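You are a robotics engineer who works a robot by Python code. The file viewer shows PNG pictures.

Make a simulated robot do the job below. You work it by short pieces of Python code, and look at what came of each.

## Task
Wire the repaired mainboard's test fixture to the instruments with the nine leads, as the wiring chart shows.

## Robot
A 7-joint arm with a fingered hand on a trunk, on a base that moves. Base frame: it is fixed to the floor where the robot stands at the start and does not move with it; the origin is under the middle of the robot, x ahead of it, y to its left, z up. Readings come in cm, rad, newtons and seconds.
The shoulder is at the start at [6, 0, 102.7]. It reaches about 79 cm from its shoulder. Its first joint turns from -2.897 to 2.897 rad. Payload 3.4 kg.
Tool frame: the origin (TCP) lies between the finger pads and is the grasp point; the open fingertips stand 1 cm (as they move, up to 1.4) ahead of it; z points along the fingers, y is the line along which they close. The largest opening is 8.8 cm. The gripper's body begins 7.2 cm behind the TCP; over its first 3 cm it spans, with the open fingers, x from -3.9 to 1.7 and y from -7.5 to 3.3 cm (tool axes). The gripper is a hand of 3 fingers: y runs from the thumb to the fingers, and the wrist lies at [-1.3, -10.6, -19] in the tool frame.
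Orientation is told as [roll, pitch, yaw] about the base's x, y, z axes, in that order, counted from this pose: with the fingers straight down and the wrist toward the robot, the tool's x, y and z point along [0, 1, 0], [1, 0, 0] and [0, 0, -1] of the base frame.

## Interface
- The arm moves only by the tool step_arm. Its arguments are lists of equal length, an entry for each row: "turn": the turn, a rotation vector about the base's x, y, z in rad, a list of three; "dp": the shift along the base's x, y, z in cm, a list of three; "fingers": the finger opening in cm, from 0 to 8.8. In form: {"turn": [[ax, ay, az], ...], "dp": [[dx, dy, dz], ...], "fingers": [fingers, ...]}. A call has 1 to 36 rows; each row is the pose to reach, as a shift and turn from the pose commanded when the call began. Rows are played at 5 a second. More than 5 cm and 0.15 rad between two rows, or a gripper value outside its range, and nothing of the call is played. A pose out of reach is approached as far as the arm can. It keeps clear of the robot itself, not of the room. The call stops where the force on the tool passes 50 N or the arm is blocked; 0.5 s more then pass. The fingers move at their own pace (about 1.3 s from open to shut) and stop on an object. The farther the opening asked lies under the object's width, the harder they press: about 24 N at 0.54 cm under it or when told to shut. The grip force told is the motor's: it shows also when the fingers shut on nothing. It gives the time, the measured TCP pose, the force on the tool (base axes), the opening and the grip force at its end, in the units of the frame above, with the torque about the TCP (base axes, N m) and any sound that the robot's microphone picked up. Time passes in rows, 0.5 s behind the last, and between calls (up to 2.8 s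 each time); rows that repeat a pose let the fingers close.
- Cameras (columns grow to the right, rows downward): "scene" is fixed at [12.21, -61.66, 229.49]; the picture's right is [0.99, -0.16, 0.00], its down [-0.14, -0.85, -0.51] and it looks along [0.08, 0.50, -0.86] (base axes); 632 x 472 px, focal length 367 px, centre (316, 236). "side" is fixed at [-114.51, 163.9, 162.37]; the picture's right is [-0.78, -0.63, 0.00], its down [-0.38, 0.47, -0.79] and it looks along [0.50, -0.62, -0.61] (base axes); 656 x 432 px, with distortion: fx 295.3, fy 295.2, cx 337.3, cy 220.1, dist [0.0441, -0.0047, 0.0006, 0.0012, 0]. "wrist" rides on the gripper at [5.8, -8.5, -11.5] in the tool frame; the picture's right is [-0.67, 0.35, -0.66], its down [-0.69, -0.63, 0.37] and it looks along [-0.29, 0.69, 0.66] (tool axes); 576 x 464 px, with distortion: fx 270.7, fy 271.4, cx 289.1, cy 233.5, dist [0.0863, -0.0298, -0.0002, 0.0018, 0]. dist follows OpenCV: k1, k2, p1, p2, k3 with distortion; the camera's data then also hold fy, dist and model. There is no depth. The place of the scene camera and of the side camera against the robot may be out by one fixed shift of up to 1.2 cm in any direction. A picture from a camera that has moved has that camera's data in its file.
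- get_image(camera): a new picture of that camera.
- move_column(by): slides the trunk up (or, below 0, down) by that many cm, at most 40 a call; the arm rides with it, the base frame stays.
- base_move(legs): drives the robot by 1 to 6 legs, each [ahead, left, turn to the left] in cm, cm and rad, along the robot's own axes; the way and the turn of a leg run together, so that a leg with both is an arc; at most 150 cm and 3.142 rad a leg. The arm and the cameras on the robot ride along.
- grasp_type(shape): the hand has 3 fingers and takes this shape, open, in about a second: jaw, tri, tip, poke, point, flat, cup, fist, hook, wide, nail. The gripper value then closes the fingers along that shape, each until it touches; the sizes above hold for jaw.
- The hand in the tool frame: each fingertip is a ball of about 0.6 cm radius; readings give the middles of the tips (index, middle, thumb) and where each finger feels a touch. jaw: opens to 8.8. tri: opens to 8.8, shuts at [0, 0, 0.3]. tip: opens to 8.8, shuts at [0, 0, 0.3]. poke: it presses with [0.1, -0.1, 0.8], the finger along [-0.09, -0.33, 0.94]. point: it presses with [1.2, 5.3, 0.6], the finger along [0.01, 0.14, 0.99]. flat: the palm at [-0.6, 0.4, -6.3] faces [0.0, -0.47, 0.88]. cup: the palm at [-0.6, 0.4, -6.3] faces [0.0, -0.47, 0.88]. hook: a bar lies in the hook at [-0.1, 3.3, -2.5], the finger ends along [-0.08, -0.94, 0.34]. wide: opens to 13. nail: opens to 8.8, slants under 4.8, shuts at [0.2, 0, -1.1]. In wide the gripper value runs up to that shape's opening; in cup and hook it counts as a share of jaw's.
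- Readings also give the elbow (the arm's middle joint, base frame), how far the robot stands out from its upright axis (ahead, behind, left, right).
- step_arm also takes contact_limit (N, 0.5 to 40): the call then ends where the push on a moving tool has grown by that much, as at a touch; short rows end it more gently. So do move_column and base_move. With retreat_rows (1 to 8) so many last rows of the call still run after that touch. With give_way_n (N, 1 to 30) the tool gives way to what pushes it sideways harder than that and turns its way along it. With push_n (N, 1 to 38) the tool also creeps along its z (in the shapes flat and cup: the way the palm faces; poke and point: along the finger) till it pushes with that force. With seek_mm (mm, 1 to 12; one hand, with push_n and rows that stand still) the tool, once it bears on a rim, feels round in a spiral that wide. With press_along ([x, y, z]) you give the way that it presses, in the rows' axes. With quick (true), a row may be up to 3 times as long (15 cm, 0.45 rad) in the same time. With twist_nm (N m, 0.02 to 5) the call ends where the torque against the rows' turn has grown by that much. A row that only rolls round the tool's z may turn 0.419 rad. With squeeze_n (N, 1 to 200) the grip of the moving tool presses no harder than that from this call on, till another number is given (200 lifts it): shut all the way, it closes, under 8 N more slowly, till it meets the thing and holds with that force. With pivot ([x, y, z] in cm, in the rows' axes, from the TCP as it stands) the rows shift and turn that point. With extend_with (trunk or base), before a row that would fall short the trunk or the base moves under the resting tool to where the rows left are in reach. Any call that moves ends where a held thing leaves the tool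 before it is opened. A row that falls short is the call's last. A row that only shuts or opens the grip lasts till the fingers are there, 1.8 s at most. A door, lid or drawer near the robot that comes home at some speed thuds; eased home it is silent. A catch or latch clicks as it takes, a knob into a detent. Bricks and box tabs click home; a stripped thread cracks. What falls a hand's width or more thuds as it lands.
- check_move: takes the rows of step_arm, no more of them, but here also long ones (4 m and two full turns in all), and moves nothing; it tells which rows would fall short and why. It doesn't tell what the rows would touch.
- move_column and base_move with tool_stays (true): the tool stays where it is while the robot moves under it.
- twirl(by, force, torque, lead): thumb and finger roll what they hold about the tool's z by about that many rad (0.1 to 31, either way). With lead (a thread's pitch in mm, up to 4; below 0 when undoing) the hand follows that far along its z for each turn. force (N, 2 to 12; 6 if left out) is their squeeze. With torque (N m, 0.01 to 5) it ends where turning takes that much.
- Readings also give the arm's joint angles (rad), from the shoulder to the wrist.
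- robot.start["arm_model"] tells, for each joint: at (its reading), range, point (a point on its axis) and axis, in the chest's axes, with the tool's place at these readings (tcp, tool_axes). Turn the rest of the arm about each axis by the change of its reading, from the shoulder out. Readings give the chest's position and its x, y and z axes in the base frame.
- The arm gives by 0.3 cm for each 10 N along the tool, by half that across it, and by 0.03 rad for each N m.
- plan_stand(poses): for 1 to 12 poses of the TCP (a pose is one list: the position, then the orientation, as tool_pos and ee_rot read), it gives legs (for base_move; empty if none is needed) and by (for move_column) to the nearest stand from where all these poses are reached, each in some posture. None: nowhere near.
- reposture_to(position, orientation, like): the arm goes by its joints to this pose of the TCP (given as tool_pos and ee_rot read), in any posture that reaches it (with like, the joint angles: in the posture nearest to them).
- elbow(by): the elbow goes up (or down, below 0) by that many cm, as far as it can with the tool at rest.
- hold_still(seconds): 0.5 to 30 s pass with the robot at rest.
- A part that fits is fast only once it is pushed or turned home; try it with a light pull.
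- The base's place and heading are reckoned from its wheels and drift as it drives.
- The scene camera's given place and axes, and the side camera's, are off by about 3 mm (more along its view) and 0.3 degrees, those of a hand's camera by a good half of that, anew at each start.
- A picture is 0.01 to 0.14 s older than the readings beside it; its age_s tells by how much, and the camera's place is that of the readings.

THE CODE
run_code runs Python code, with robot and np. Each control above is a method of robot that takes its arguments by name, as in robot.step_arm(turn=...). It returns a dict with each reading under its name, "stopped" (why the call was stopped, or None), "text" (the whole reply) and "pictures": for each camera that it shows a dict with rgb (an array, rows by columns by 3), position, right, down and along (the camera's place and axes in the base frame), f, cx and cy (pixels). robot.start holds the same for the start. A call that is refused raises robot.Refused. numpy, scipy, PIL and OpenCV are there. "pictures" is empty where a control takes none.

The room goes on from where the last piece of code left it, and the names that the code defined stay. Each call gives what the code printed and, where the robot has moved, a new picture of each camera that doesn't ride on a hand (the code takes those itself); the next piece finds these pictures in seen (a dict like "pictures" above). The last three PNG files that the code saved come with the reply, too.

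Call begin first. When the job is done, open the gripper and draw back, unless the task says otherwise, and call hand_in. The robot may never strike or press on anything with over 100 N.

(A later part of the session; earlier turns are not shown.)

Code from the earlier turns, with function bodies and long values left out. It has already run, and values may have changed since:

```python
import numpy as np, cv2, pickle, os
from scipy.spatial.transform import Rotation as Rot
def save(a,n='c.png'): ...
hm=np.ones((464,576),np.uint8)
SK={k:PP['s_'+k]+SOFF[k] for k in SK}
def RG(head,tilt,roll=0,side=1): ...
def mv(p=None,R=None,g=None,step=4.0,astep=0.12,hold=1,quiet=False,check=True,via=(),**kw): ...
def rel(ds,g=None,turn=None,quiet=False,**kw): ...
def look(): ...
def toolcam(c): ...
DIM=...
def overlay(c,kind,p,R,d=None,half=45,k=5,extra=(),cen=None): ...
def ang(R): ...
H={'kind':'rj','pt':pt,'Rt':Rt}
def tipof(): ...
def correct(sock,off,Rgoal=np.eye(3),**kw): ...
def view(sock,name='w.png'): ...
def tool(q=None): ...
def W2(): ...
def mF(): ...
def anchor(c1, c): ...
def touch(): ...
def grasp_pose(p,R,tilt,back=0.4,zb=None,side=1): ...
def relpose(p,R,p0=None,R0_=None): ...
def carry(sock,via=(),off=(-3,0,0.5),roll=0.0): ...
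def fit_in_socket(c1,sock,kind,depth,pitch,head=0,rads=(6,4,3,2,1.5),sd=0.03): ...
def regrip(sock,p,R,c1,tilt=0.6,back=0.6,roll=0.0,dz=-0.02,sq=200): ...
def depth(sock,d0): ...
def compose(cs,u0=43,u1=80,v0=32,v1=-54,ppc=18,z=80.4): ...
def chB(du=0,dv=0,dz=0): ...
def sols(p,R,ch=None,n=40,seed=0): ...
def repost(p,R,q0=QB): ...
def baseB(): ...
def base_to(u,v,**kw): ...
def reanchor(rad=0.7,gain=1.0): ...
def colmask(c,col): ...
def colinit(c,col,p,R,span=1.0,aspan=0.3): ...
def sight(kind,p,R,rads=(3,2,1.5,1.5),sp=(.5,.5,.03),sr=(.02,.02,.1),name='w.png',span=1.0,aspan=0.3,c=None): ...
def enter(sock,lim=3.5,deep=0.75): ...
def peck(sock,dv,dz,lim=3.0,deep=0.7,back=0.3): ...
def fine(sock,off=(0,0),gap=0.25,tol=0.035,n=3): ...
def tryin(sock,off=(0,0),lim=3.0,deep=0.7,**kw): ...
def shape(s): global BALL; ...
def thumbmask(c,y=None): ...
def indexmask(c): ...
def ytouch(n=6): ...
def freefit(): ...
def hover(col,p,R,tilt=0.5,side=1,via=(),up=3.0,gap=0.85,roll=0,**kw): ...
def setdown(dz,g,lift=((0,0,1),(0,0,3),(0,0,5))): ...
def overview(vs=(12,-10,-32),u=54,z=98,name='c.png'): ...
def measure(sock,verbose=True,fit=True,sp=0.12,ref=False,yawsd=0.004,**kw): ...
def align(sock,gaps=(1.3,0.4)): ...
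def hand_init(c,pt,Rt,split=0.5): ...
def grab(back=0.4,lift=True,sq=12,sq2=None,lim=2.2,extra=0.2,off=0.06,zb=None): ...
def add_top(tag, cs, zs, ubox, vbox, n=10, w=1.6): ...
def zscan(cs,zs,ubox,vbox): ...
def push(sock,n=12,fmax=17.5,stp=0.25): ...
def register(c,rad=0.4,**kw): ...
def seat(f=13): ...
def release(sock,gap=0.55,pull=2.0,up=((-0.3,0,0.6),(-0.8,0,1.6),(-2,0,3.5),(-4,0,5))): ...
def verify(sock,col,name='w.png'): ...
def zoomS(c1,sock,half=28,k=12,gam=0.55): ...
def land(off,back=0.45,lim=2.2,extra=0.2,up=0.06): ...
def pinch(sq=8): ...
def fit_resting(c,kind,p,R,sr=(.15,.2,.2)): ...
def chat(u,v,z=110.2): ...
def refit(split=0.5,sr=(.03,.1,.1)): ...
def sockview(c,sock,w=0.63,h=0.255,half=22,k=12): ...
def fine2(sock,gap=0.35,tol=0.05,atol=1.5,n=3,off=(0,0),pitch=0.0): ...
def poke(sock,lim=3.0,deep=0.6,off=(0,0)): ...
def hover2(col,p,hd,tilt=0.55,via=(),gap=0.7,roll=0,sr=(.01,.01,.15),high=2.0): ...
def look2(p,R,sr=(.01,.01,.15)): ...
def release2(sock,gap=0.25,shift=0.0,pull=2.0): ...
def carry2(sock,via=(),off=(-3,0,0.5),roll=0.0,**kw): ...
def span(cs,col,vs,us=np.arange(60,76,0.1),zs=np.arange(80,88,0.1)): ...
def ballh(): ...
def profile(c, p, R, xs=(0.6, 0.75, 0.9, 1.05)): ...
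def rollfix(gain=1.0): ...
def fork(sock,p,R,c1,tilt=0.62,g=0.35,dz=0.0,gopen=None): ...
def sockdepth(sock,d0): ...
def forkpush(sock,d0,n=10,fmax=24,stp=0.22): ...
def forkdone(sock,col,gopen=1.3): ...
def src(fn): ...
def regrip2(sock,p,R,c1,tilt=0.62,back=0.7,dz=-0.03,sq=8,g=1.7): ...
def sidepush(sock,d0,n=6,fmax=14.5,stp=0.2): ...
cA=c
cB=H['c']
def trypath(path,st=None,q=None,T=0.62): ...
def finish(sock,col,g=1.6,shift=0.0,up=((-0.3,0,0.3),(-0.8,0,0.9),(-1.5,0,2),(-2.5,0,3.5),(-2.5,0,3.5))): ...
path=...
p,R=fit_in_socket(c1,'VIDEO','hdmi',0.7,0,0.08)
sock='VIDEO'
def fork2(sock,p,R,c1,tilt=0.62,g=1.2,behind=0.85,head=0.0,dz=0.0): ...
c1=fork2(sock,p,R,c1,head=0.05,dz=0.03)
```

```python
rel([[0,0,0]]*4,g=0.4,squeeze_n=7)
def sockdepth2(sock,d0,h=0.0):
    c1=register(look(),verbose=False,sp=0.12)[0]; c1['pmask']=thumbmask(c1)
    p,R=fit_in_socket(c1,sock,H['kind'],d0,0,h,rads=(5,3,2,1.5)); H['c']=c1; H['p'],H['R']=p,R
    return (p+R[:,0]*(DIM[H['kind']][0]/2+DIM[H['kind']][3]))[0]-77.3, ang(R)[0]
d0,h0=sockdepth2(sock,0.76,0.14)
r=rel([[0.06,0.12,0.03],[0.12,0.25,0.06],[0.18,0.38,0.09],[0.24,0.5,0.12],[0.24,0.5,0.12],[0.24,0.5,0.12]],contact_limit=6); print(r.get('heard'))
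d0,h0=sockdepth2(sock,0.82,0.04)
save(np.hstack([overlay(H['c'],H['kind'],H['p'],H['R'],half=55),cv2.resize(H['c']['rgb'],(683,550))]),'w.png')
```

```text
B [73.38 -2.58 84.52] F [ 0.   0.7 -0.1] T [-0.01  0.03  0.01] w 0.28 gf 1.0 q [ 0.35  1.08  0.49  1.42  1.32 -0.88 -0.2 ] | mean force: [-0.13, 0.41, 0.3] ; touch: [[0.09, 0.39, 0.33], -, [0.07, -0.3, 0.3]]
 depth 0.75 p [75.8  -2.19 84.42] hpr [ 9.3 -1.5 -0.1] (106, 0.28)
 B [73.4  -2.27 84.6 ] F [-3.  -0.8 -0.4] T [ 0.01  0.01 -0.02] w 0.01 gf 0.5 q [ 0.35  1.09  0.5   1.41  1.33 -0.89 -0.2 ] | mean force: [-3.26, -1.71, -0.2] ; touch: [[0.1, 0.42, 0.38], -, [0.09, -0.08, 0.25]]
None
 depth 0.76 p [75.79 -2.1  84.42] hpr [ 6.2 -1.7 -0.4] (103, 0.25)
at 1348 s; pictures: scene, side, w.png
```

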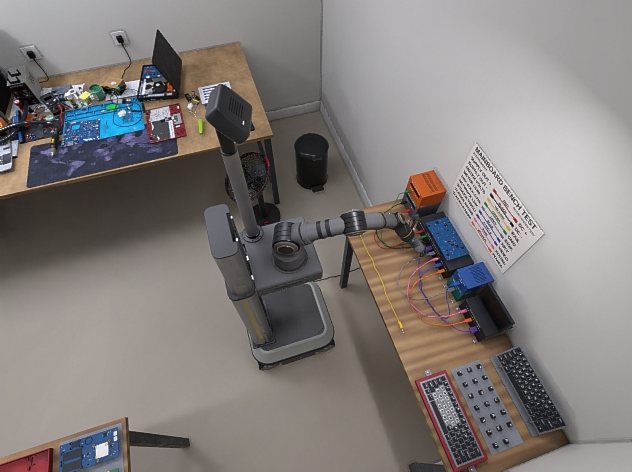

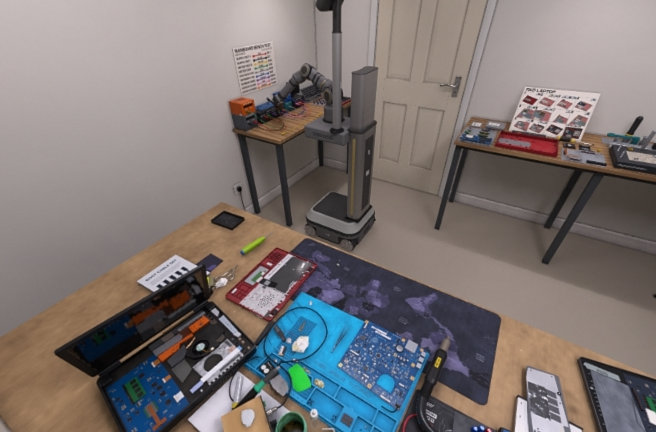

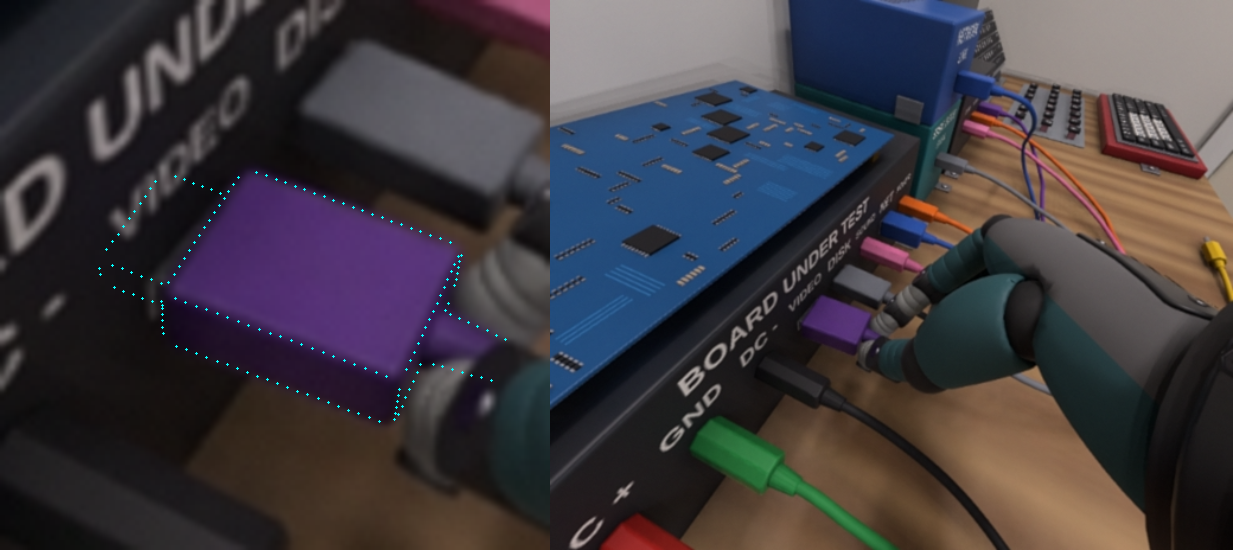

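```python
for i in range(6):
    f=mF(); dv=0.1 if (h0>0.015 and f[1]>-3) else 0.0
    r=rel([[0.08,dv/2,0]]+[[0.16,dv,0]]*3,contact_limit=8,quiet=True)
    print(' F',mF().round(1),r.get('touch'),r['gripper_width'],r['gripper_force'],r.get('heard'),r['stopped'] or '',end='')
    d0,h0=sockdepth2(sock,d0+0.03,h0)
    if r['stopped'] or -mF()[0]>12: break
save(np.hstack([overlay(H['c'],H['kind'],H['p'],H['R'],half=55),cv2.resize(H['c']['rgb'],(683,550))]),'w.png')
```

```text
F [-5.8 -1.9 -0.4] [[0.2, 0.83, 0.82], None, [-0.03, -0.1, 0.27]] 0.02 0.5 None  depth 0.77 p [75.8  -2.08 84.4 ] hpr [ 5.5 -2.4 -0.3] (103, 0.27)
 F [-9.  -2.6 -0.6] [[0.17, 1.01, 0.83], None, [0.16, -0.11, 0.4]] 0.02 0.6 None  depth 0.76 p [75.79 -2.08 84.42] hpr [ 5.4 -1.7 -0.3] (99, 0.26)
 F [-11.3  -2.6  -1.1] [[0.22, 1.12, 0.89], None, [0.23, -0.22, 0.52]] 0.01 0.7 None  depth 0.8 p [75.84 -2.09 84.4 ] hpr [ 6.  -2.7 -0.5] (98, 0.25)
 F [-15.2  -3.4  -0.5] [[0.17, 1.21, 0.97], None, [0.21, -0.26, 0.41]] 0.01 0.4 None  depth 0.81 p [75.84 -2.06 84.36] hpr [ 5.4 -4.2 -0.6] (96, 0.32)
at 1352 s; pictures: scene, side, w.png
```

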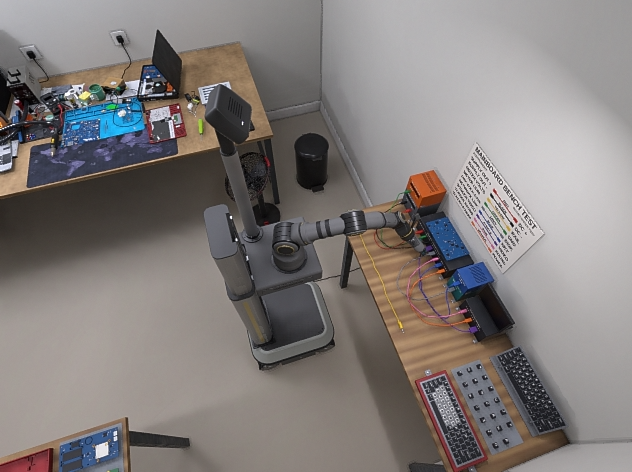

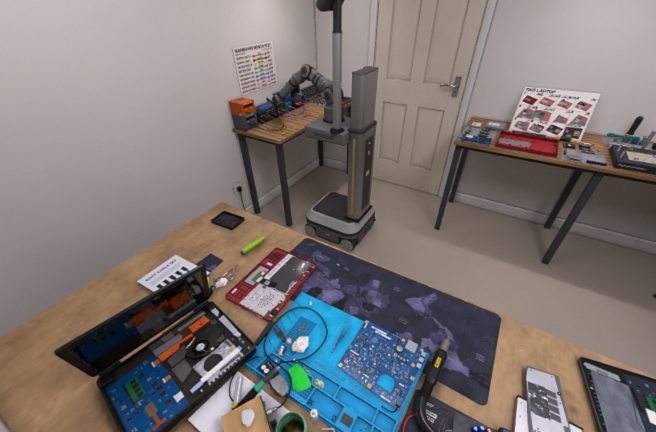

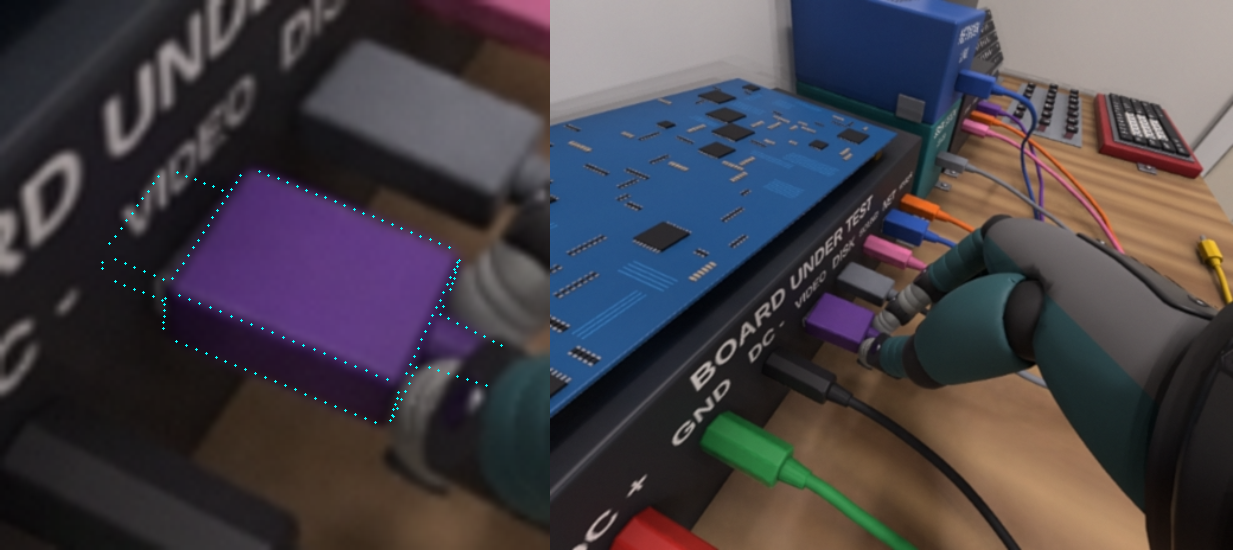

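```python
rel([[-0.2,-0.03,0],[-0.4,-0.06,0],[-0.5,-0.08,0],[-0.5,-0.08,0]]); d0,h0=sockdepth2(sock,d0,h0)
ims=[overlay(H['c'],'hdmi',H['p'],H['R'],half=40,k=6)]
for cc in (cA,cB):
    c2=register(cc,verbose=False)[0]; c2['pmask']=hm
    p_,R_=fit_in_socket(c2,sock,'hdmi',0.85,0,0.04,rads=(3,2,1.5)); ims.append(overlay(c2,'hdmi',p_,R_,half=20,k=12))
save(np.hstack(ims),'w.png')
```

```text
B [73.47 -1.76 84.69] F [-5.3 -2.1 -0.2] T [-0.05  0.1  -0.09] w 0.01 gf 0.4 q [ 0.34  1.09  0.5   1.4   1.34 -0.9  -0.21] | touch: [[0.16, 1.09, 0.97], -, [0.01, -0.01, 0.41]]
 depth 0.83 p [75.86 -2.01 84.36] hpr [ 3.5 -3.9 -0.6] (100, 0.26)
 depth 0.93 p [75.97 -2.04 84.4 ] hpr [ 4.8 -2.7 -0.2] (92, 0.27)
 depth 0.91 p [75.94 -2.02 84.42] hpr [ 4.  -1.5  0.1] (120, 0.25)
at 1353 s; pictures: scene, side, w.png
```

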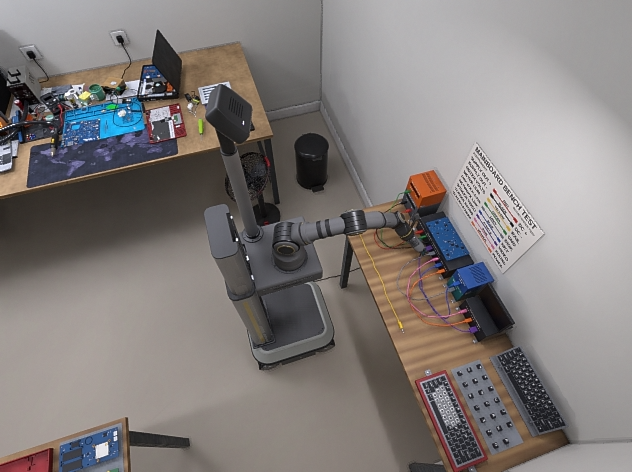

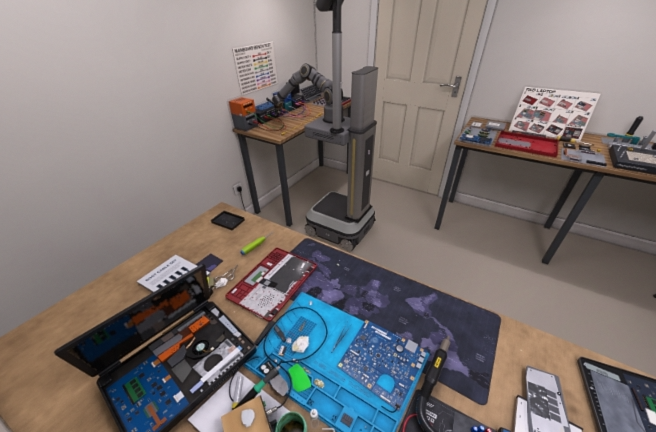

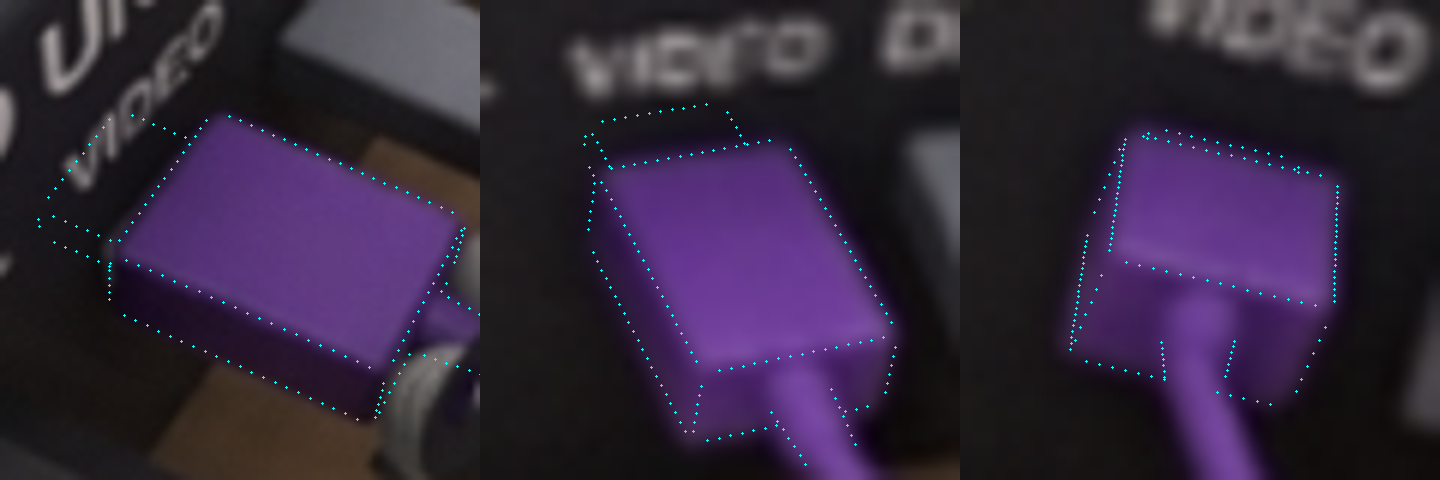

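```python
rel([[-0.1,0,0],[-0.2,0.03,0],[-0.2,0.05,0],[-0.2,0.05,0]],turn=[[0,0,-0.04],[0,0,-0.08],[0,0,-0.11],[0,0,-0.11]]); d0,h0=sockdepth2(sock,d0,h0)
for i in range(6):
    f=mF(); dv=0.08 if (h0>0.015 and f[1]>-3) else 0.0
    r=rel([[0.08,dv/2,0]]+[[0.16,dv,0]]*3,contact_limit=8,quiet=True)
    print(' F',mF().round(1),r.get('touch'),r['gripper_width'],r['gripper_force'],r.get('heard'),r['stopped'] or '',end='')
    d0,h0=sockdepth2(sock,d0+0.02,h0)
    if r['stopped'] or -mF()[0]>12: break
save(np.hstack([overlay(H['c'],H['kind'],H['p'],H['R'],half=55),cv2.resize(H['c']['rgb'],(683,550))]),'w.png')
```

```text
B [73.47 -1.7  84.7 ] F [-0.6 -1.4 -0.1] T [-0.01  0.04  0.  ] w 0.01 gf 0.4 q [ 0.3   1.12  0.51  1.34  1.41 -0.99 -0.2 ] | touch: [[0.04, 0.58, 0.53], -, [0.07, -0.3, 0.56]]
 depth 0.82 p [75.84 -1.9  84.4 ] hpr [-0.6 -2.1 -0.4] (95, 0.26)
 F [-1.9 -0.7  0.2] [[0.1, 0.54, 0.52], None, [0.04, -0.29, 0.49]] 0.01 0.8 None  depth 0.82 p [75.84 -1.86 84.45] hpr [-2.2  0.3 -0.4] (88, 0.23)
 F [-5.1 -0.7  0.2] [[0.16, 0.84, 0.8], None, [0.19, -0.42, 0.55]] 0.01 0.3 None  depth 0.8 p [75.82 -1.91 84.46] hpr [-0.5  0.5 -0.3] (88, 0.25)
 F [-7.9 -1.2 -0.2] [[0.23, 0.86, 0.83], None, [0.19, -0.43, 0.52]] 0.01 0.5 None  depth 0.81 p [75.83 -1.97 84.38] hpr [ 1.7 -2.9 -0.4] (89, 0.22)
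 F [-10.9  -1.3  -0.5] [[0.21, 0.94, 0.94], None, [0.19, -0.41, 0.46]] 0.01 0.6 None  depth 0.84 p [75.86 -1.97 84.39] hpr [ 1.8 -2.5 -0.3] (90, 0.26)
 F [-14.7  -1.7  -0. ] [[0.23, 1.13, 0.9], None, [0.28, -0.35, 0.52]] 0.01 0.3 None  depth 0.83 p [75.86 -1.98 84.37] hpr [ 2.3 -3.5 -0.4] (86, 0.23)
at 1359 s; pictures: scene, side, w.png
```

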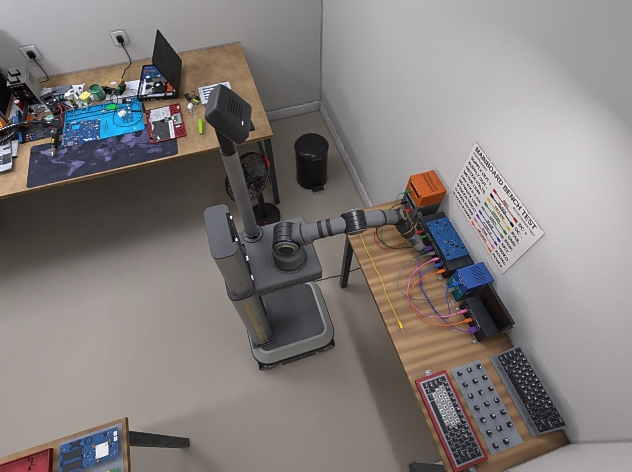

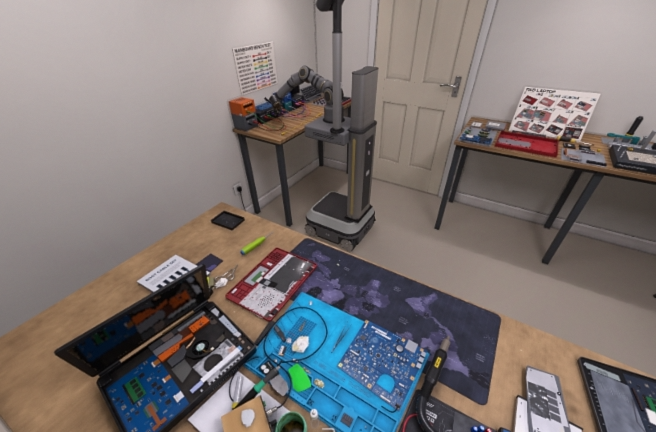

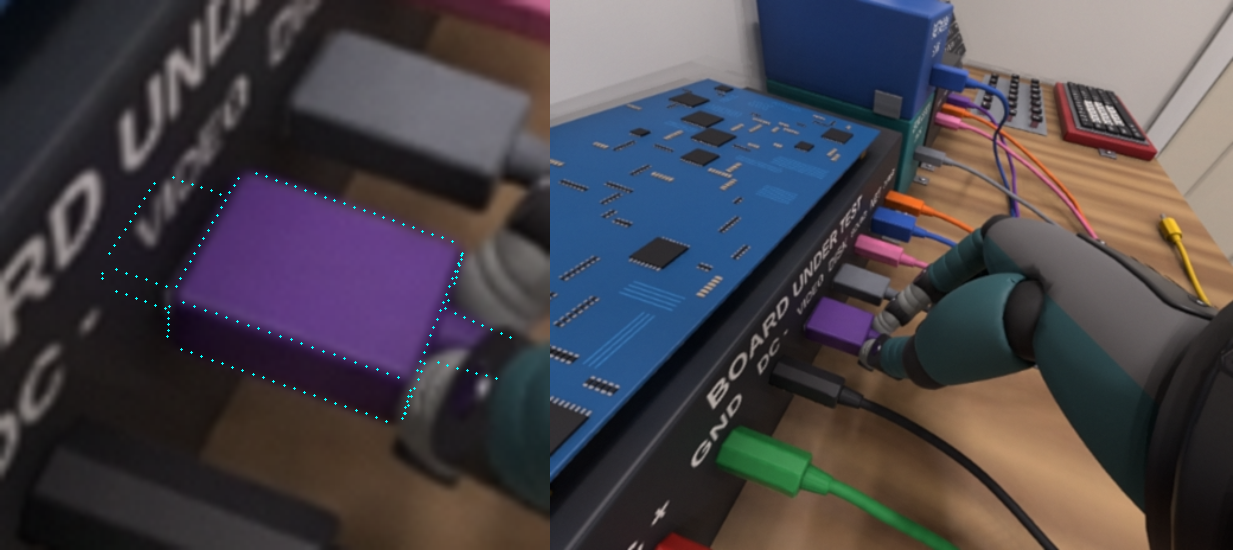

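```python
for i in range(2):
    r=rel([[0.08,0.02,0]]+[[0.15,0.03,0]]*3,contact_limit=8,quiet=True)
    print(' F',mF().round(1),r.get('touch'),r['gripper_width'],r['gripper_force'],r.get('heard'),r['stopped'] or '',end='')
    d0,h0=sockdepth2(sock,d0+0.02,h0)
    if r['stopped'] or -mF()[0]>18 or r.get('heard'): break
for i in range(7):
    if mF()[0]>-1.0: break
    r=rel([[-np.clip(-mF()[0]*0.04,0.08,0.35),0,0]]*3,quiet=True)
d0,h0=sockdepth2(sock,d0,h0); print(mF().round(1))
r=rel([[0,0,0]]*4,g=0.0,squeeze_n=12)
save(np.hstack([overlay(H['c'],H['kind'],H['p'],H['R'],half=55),cv2.resize(H['c']['rgb'],(683,550))]),'w.png')
```

```text
F [-18.   -2.3  -0.7] [[0.21, 1.19, 0.94], None, [0.17, -0.38, 0.46]] 0.01 0.9 None  depth 0.86 p [75.88 -1.98 84.43] hpr [ 2.1 -1.  -0.3] (86, 0.23)
 depth 0.87 p [75.9  -1.87 84.41] hpr [-2.  -1.4 -0.6] (96, 0.27)
[-0.2 -1.7  0.3]
 B [73.53 -1.59 84.66] F [-1.1 -2.3  0.2] T [-0.06  0.03 -0.05] w 0.01 gf 11.9 q [ 0.3   1.13  0.51  1.34  1.42 -0.99 -0.2 ] | mean force: [-1.21, -2.41, 0.07] ; touch: [[0.09, 0.61, 0.4], -, [-0.14, 0.07, 0.31]]
at 1364 s; pictures: scene, side, w.png
```

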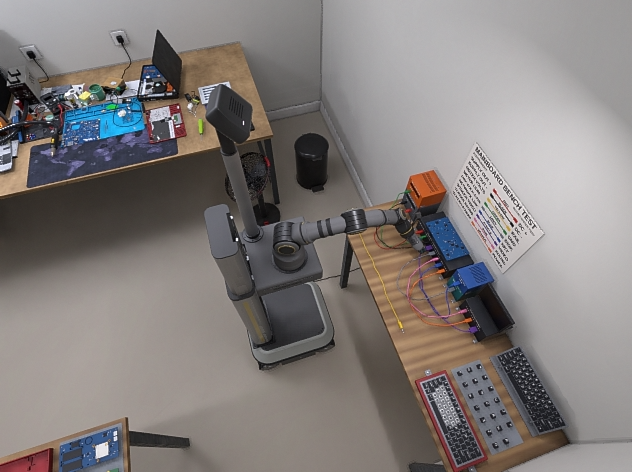

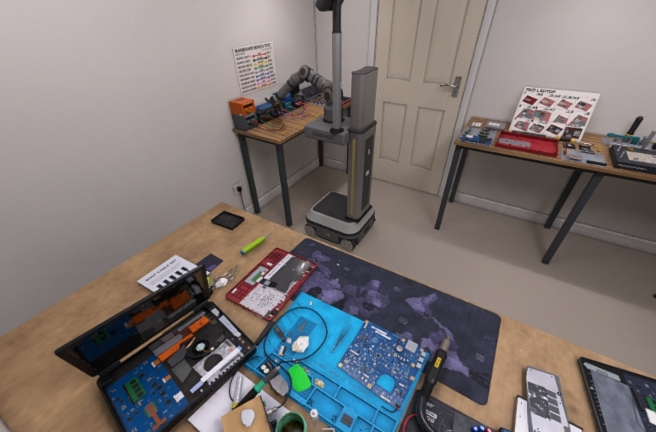

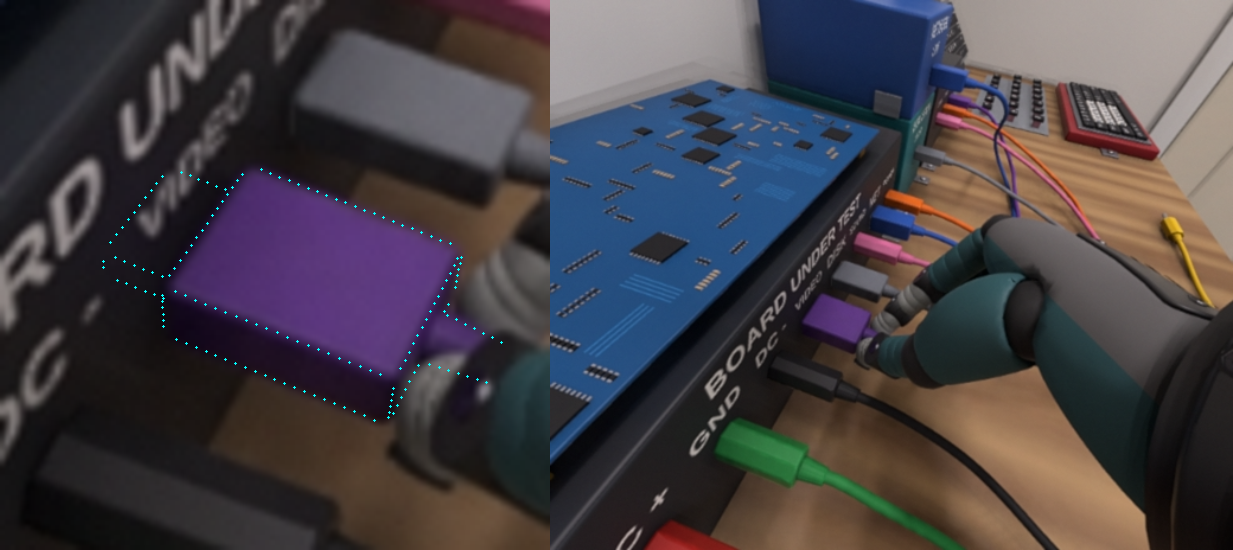

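```python
rel([[0,-0.12,0],[0,-0.25,0],[0,-0.25,0],[0,-0.25,0]]); 
for i in range(6):
    r=rel([[-0.1,0,0]]*3,quiet=True); print(' F',mF().round(1),r.get('touch'),r.get('heard'),r['stopped'] or '',end=''); d0,h0=sockdepth2(sock,d0,h0)
    if mF()[0]>3.8 or r['stopped'] or d0<0.75: break
nback=i+1
save(np.hstack([overlay(H['c'],H['kind'],H['p'],H['R'],half=55),cv2.resize(H['c']['rgb'],(683,550))]),'w.png')
```

```text
B [73.45 -1.69 84.59] F [-1.1  0.1  0.4] T [0.   0.   0.02] w 0.01 gf 12.3 q [ 0.3   1.13  0.51  1.34  1.42 -0.99 -0.2 ] | mean force: [-2.08, -0.36, -0.01] ; touch: [[0.04, 0.51, 0.39], -, [-0.12, 0.0, 0.26]]
 F [-0.5  0.3  0.2] [[0.13, 0.52, 0.4], None, [-0.09, -0.02, 0.29]] None  depth 0.9 p [75.93 -1.98 84.43] hpr [ 2.1 -1.3 -0.6] (95, 0.23)
 F [ 2.2 -0.1  0. ] [[0.11, 0.5, 0.46], None, [-0.07, -0.09, 0.26]] None  depth 0.9 p [75.92 -1.97 84.44] hpr [ 1.6 -0.8 -0.6] (102, 0.31)
 F [4.5 0.3 0.8] [[0.11, 0.45, 0.45], None, [-0.03, -0.16, 0.24]] None  depth 0.89 p [75.91 -1.95 84.42] hpr [ 1.3 -1.2 -0.6] (104, 0.27)
at 1368 s; pictures: scene, side, w.png
```

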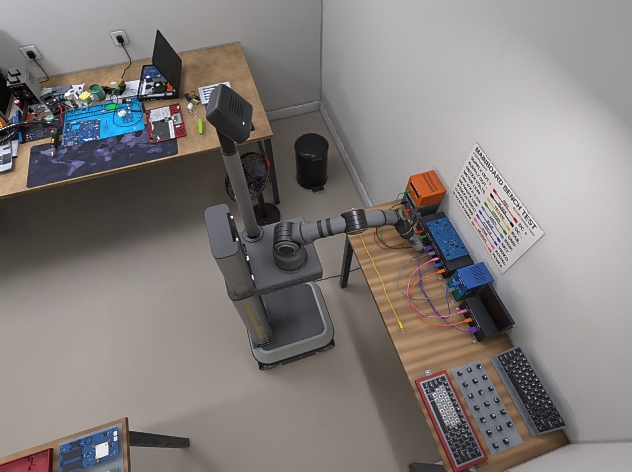

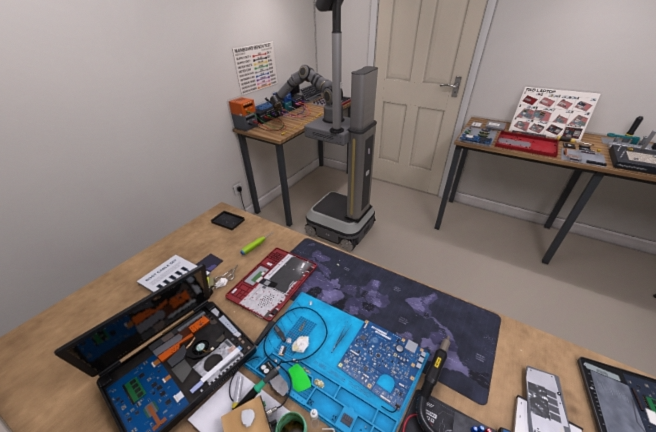

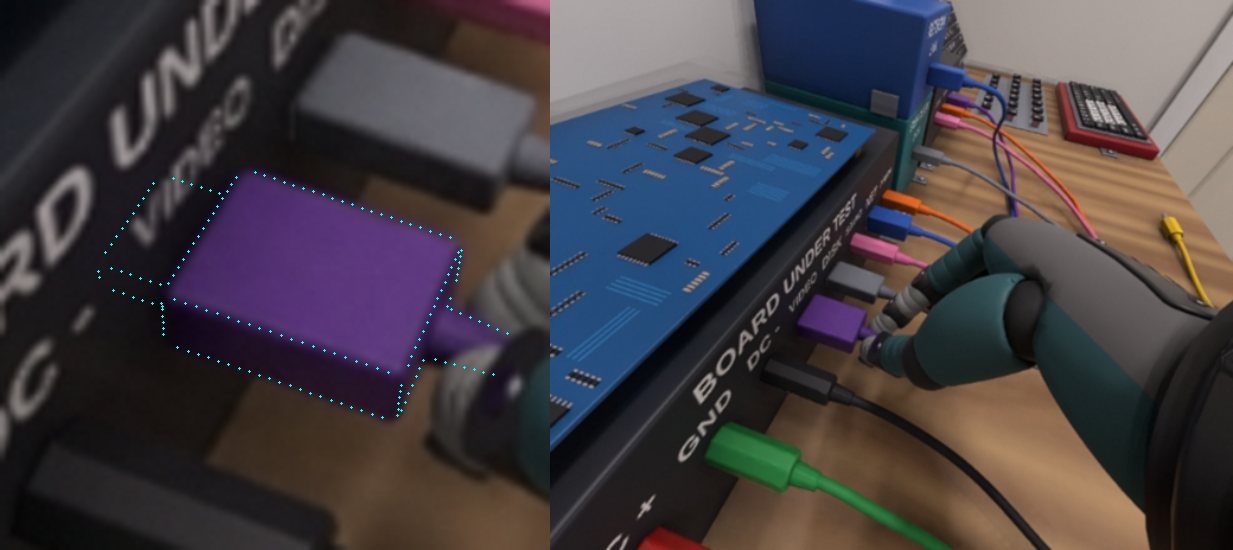

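```python
rel([[0.15,0,0],[0.3,0,0],[0.45,0,0],[0.45,0,0],[0.45,0,0]]); 
rel([[-0.12,0,0],[-0.22,0,0],[-0.22,0,0]],quiet=True); print(mF().round(1))
rel([[0,0,0],[-0.08,-0.05,0],[-0.12,-0.1,0],[-0.12,-0.1,0]],g=0.9)
rel([(-0.1,0,0.3),(-0.3,0,0.8),(-0.8,0,1.8),(-1.5,0,3.5),(-2.5,0,4.2),(-2.5,0,4.2)],contact_limit=5)
d0,h0=sockdepth2(sock,0.88,0.04)
verify('VIDEO','purple')
```

```text
B [73.46 -1.82 84.75] F [-2.7 -0.2  0.2] T [ 0.    0.02 -0.05] w 0.01 gf 12.0 q [ 0.3   1.13  0.51  1.33  1.42 -0.99 -0.21] | mean force: [-3.11, -0.16, 0.3] ; touch: [[0.07, 0.54, 0.34], -, [-0.07, -0.06, 0.33]]
[ 0.5 -0.4 -0.3]
 B [73.34 -1.83 84.64] F [0.  0.1 0.1] T [-0.02  0.02 -0.02] w 0.89 gf 0.0 q [ 0.3   1.12  0.5   1.35  1.41 -0.99 -0.19] | 
 B [70.67 -2.04 88.76] F [ 0.4 -0.5  0.6] T [-0.   -0.01  0.03] w 0.89 gf 0.1 q [ 0.38  0.94  0.56  1.55  1.43 -1.01 -0.18] | 
 depth 0.89 p [75.92 -1.97 84.43] hpr [ 1.9 -0.8 -0.3] (119, 0.3)
register n 20 d [0.105 0.139 0.041] mrad [ 0.4 -0.3  0.3]
 gap to the front 0.01 (115, 0.35)
at 1374 s; pictures: scene, side, w.png
```

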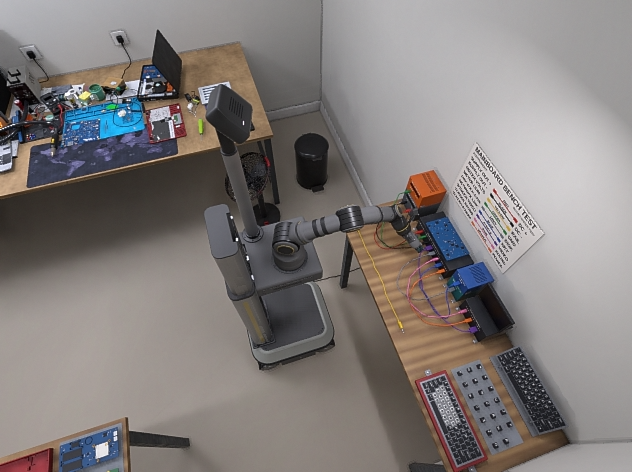

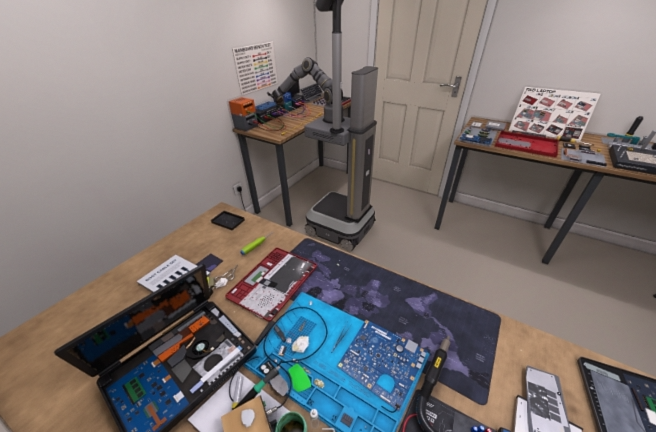

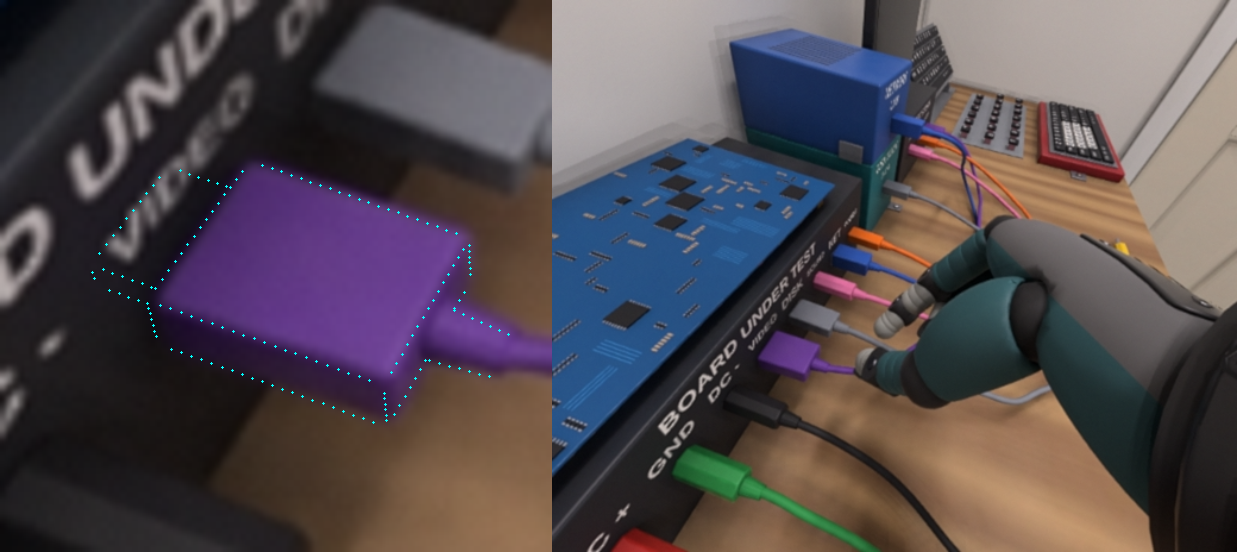

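```python
T=0.62
via=[(np.array([66,1,93.0]),RG(0.1,T))]+[(np.array(P,float),RG(np.radians(h),T)) for P,h in [((62,4,94),25),((58,6,91),50),((53.5,11,88),72)]]
rel([[0,0,0]]*2,g=2.0,quiet=True)
hover2('yellow',[50.1,19.7],np.radians(90),tilt=T,via=via,gap=0.85,high=1.0)
reanchor(); look2(H['p'],H['R'])
```

```text
B [50.05 17.56 83.86] F [-0.9 -0.7  0. ] T [0.03 0.05 0.01] w 1.94 gf 0.0 q [ 1.02  0.93  0.85  2.38 -0.42 -0.36  0.09] | mean force: [-0.12, 0.29, -0.16]
 plug [49.92 19.56 80.62] [89.8  0.  -0. ] (46, 0.14)
register n 17 d [0.18  0.088 0.101] mrad [1.  2.2 2. ]
 plug [50.15 19.68 80.62] [89.7  0.1 -0. ] (46, 0.12)
at 1379 s; pictures: scene, side, w.png
```

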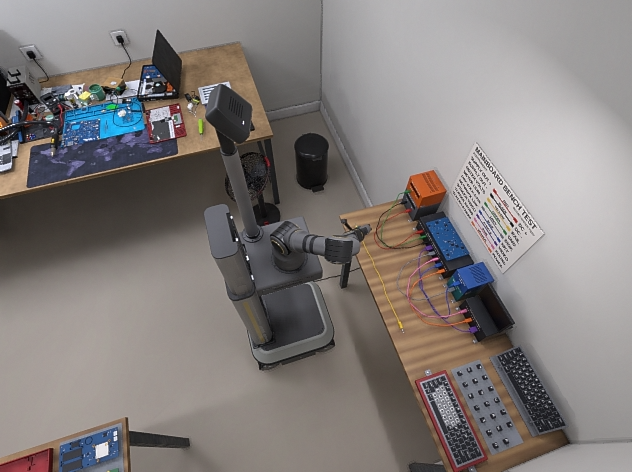

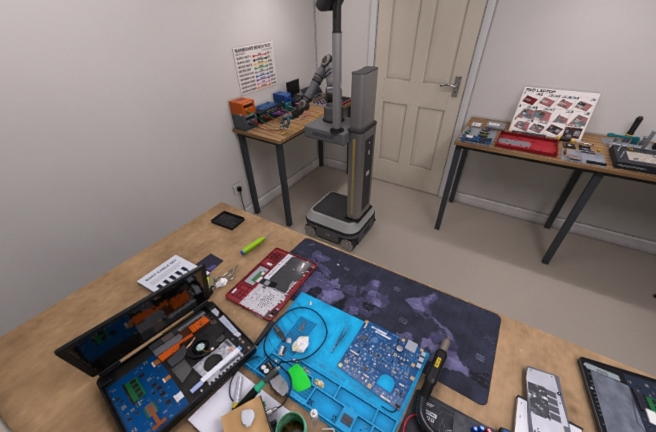

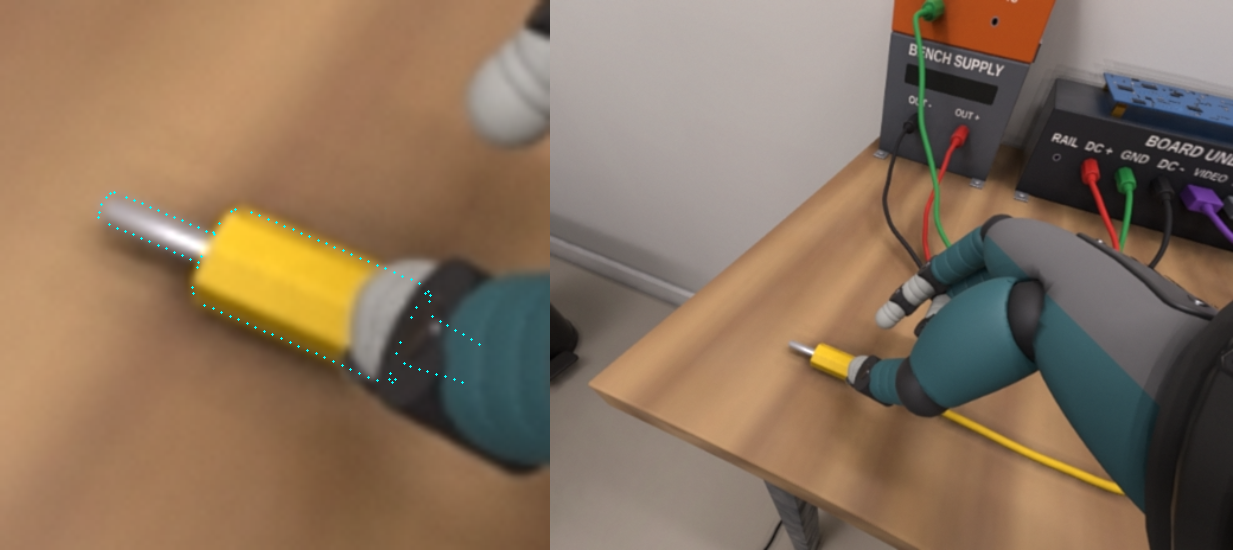

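```python
pg=land((0,0,0),back=0.7,lim=3.0,extra=0.25,up=0.0)
r=rel([[0,0,-0.04]]*3); print(mF())
look2(H['p'],H['R'],sr=(.01,.01,.05))
o=pinch(7); print(ballh(),mF())
rel([[0,0,0],[0,0,0.4],[0,0,1.0],[0,0,2],[0,0,2],[0,0,2]],squeeze_n=7)
o1=refit(0.4,sr=(.02,.1,.02)); print(ballh())
save(np.hstack([o,o1]),'w.png')
```

```text
B [50.45 18.9  81.05] F [-0.1 -0.5  2.1] T [-0.02  0.04  0.02] w 2.11 gf 0.0 q [ 0.91  1.02  0.77  2.34 -0.36 -0.45  0.01] | touch: [-, -, [-0.45, -1.81, 0.96]] ; stopped in row 11: the force on the tool changed by as much as was asked; the commanded pose now lies on the row's line, as far along as the tool got
 B [50.46 18.93 81.06] F [ 0.9 -0.1  2.6] T [0.02 0.03 0.  ] w 1.95 gf 0.1 q [ 0.91  1.02  0.77  2.34 -0.36 -0.45  0.01] | mean force: [0.41, 0.11, 2.53] ; touch: [[-0.35, 1.66, 1.04], -, [-0.49, -1.87, 0.92]]
[0.422 0.047 2.53 ]
 plug [50.41 19.8  80.62] [89.7  0.1 -0.1] (38, 0.12)
 B [50.48 18.89 81.05] F [-0.3  1.1  0.7] T [0.   0.02 0.04] w 0.76 gf 2.9 q [ 0.91  1.03  0.77  2.34 -0.36 -0.45  0.01] | mean force: [0.27, -0.14, 1.97] ; touch: [[0.13, 0.44, 0.38], -, [-0.05, -1.07, 0.54]]
 in tool [ 0.565 -0.316  0.645] axis [ 0.813 -0.025  0.581] | bench tip [50.116 22.753 80.833] head/pitch/roll deg [91.1  0.3 -0.3]
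(66, 0.22) touch [-0.315  0.119] [[0.13, 0.77, 0.44], [-0.69, -0.29, -4.47], [-0.01, -1.28, 0.16]]
(-0.04, -0.67) [ 0.246 -0.179  1.97 ]
 B [50.34 18.94 83.09] F [-0.5  0.2 -0.4] T [-0.   -0.01 -0.01] w 0.81 gf 2.5 q [ 0.94  0.95  0.82  2.38 -0.34 -0.42  0.04] | mean force: [0.03, -0.05, 0.41] ; touch: [[-0.02, 0.47, 0.35], -, [-0.09, -0.91, 0.42]]
 in tool [ 0.514 -0.269  0.689] axis [ 0.816 -0.007  0.578] | bench tip [50.077 22.78  82.82 ] head/pitch/roll deg [90.   0.  -0.4]
(66, 0.24) touch [-0.268  0.085] [[0.04, 0.88, 0.28], [-0.69, -0.29, -4.47], [-0.01, -1.28, 0.16]]
(0.03, -0.65)
at 1387 s; pictures: scene, side, w.png
```

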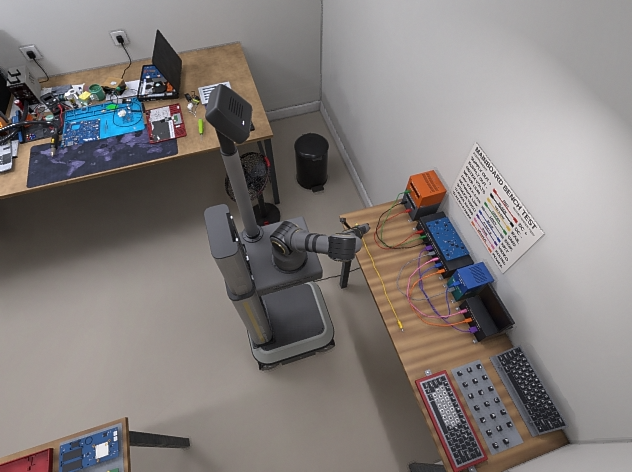

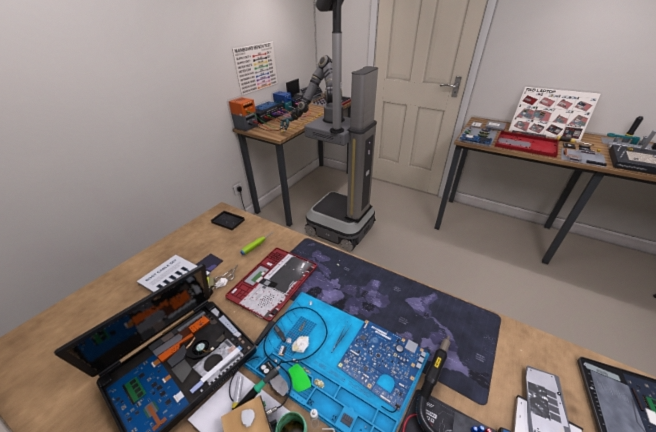

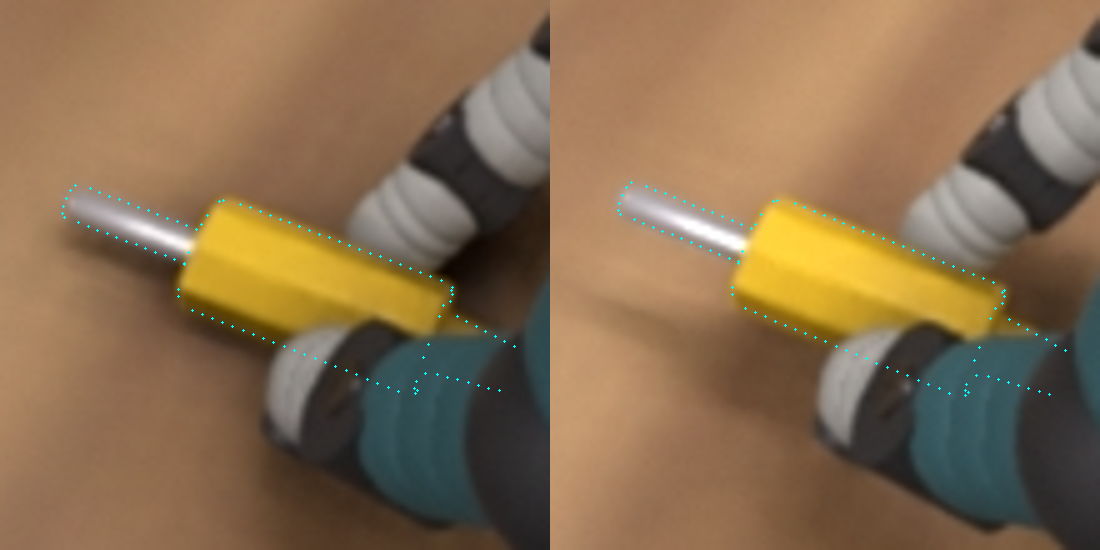

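```python
sock='VOLTS'
via=[(np.array(P,float),RG(np.radians(h),T)) for P,h in [((52.5,18.3,86.5),80),((56.5,17.3,90.5),58),((62,17,93.5),32),((68,18.3,94.2),7)]]
carry2(sock,via=via,off=(-1.8,0,0.0),roll=0.0)
o=refit(0.4); print(ballh())
measure(sock,ref=True,yawsd=0.04,sp=0.25)
view(sock)
```

```text
B [71.8  19.41 93.41] F [0.2 0.3 0.4] T [-0.   -0.01 -0.02] w 0.92 gf 3.2 q [-0.05  1.05  0.68  1.23  1.6  -1.36 -0.24] | mean force: [0.24, 0.13, 0.21] ; touch: [[0.14, 0.42, 0.42], -, [-0.06, -0.8, 0.32]]
 in tool [ 0.627 -0.223  0.591] axis [0.883 0.008 0.469] | bench tip [75.652 19.583 93.678] head/pitch/roll deg [-0.8 -7.4 -0.9]
(38, 0.16) touch [-0.242  0.111] [[0.04, 0.88, 0.28], [-0.71, -0.33, -4.65], [-0.01, -1.25, 0.2]]
(-0.03, -0.69)
 tip [-1.8  -0.03  0.43] hpr [-0.6 -8.1 -0.9] (36, 0.15) lm 29 d [-0.15 -0.03 -0.12] pt [ 0.64 -0.24  0.57] ax [0.888 0.002 0.459] w 0.92 gf 3.2
at 1392 s; pictures: scene, side, w.png
```

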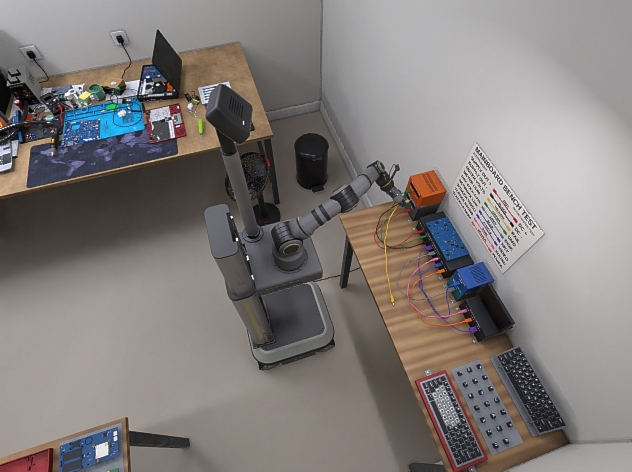

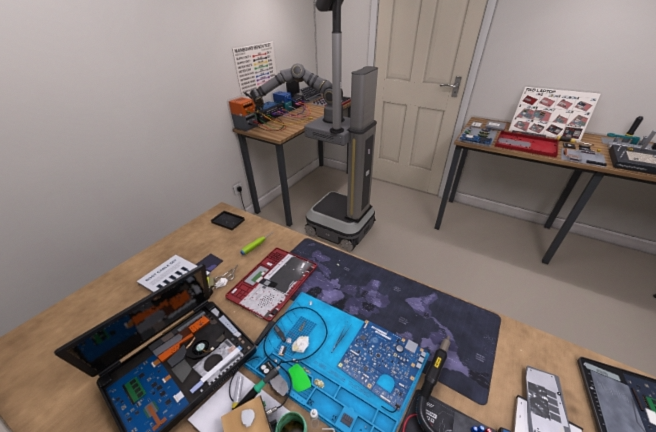

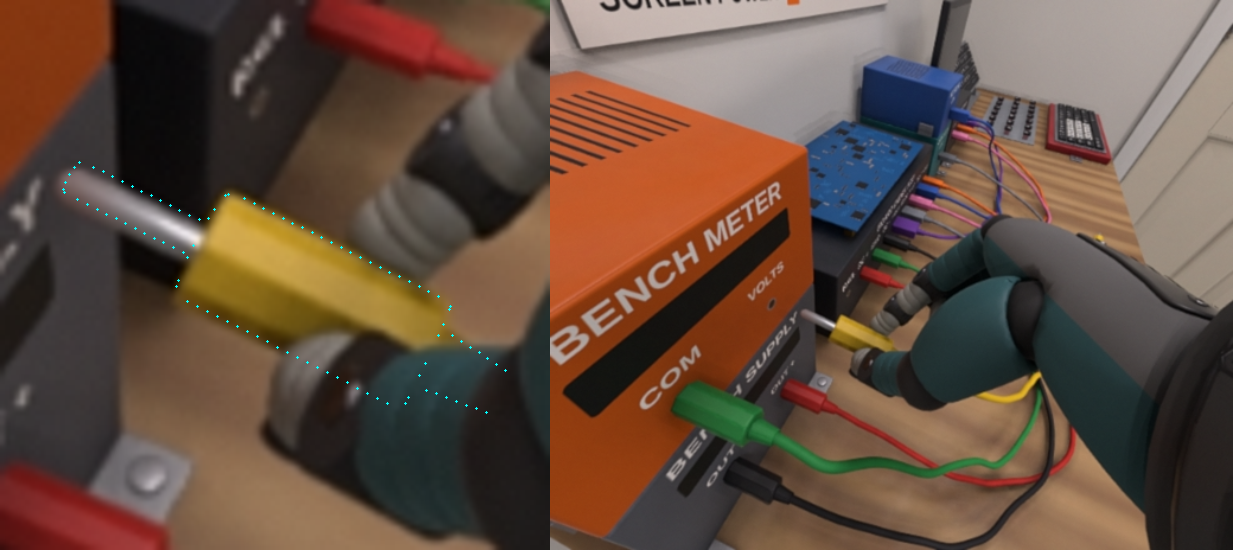

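```python
reanchor(); measure(sock,yawsd=0.02)
correct(sock,[-0.6,0,0],Rot.from_euler('y',0.02).as_matrix(),contact_limit=3)
measure(sock,ref=True,yawsd=0.05); print(ballh())
c1=H['c']; tc=toolcam(look())
cen=H['pt']+H['Rt'][:,0]*1.2
save(np.hstack([overlay(tc,'ban',H['pt'],H['Rt'],half=42,k=9,cen=cen),overlay(tc,'ban',H['pt']+[0,0,50],H['Rt'],half=42,k=9,cen=cen)]),'w.png')
```

```text
register n 29 d [-0.146 -0.025 -0.126] mrad [ 1.3 -0.4 -2.3]
 tip [-1.8  -0.03  0.43] hpr [-0.6 -8.  -0.9] (37, 0.18) lm 29 d [ 0. -0.  0.] pt [ 0.64 -0.24  0.57] ax [0.887 0.002 0.461] w 0.92 gf 3.2
 tip [-0.65  0.07  0.14] hpr [ 1.6 -1.5 -0.9] (43, 0.3) lm 30 d [-0.04  0.06  0.08] pt [ 0.63 -0.22  0.58] ax [ 0.906 -0.023  0.422] w 0.97 gf 3.3
(-0.0, -0.7)
at 1393 s; pictures: scene, side, w.png
```

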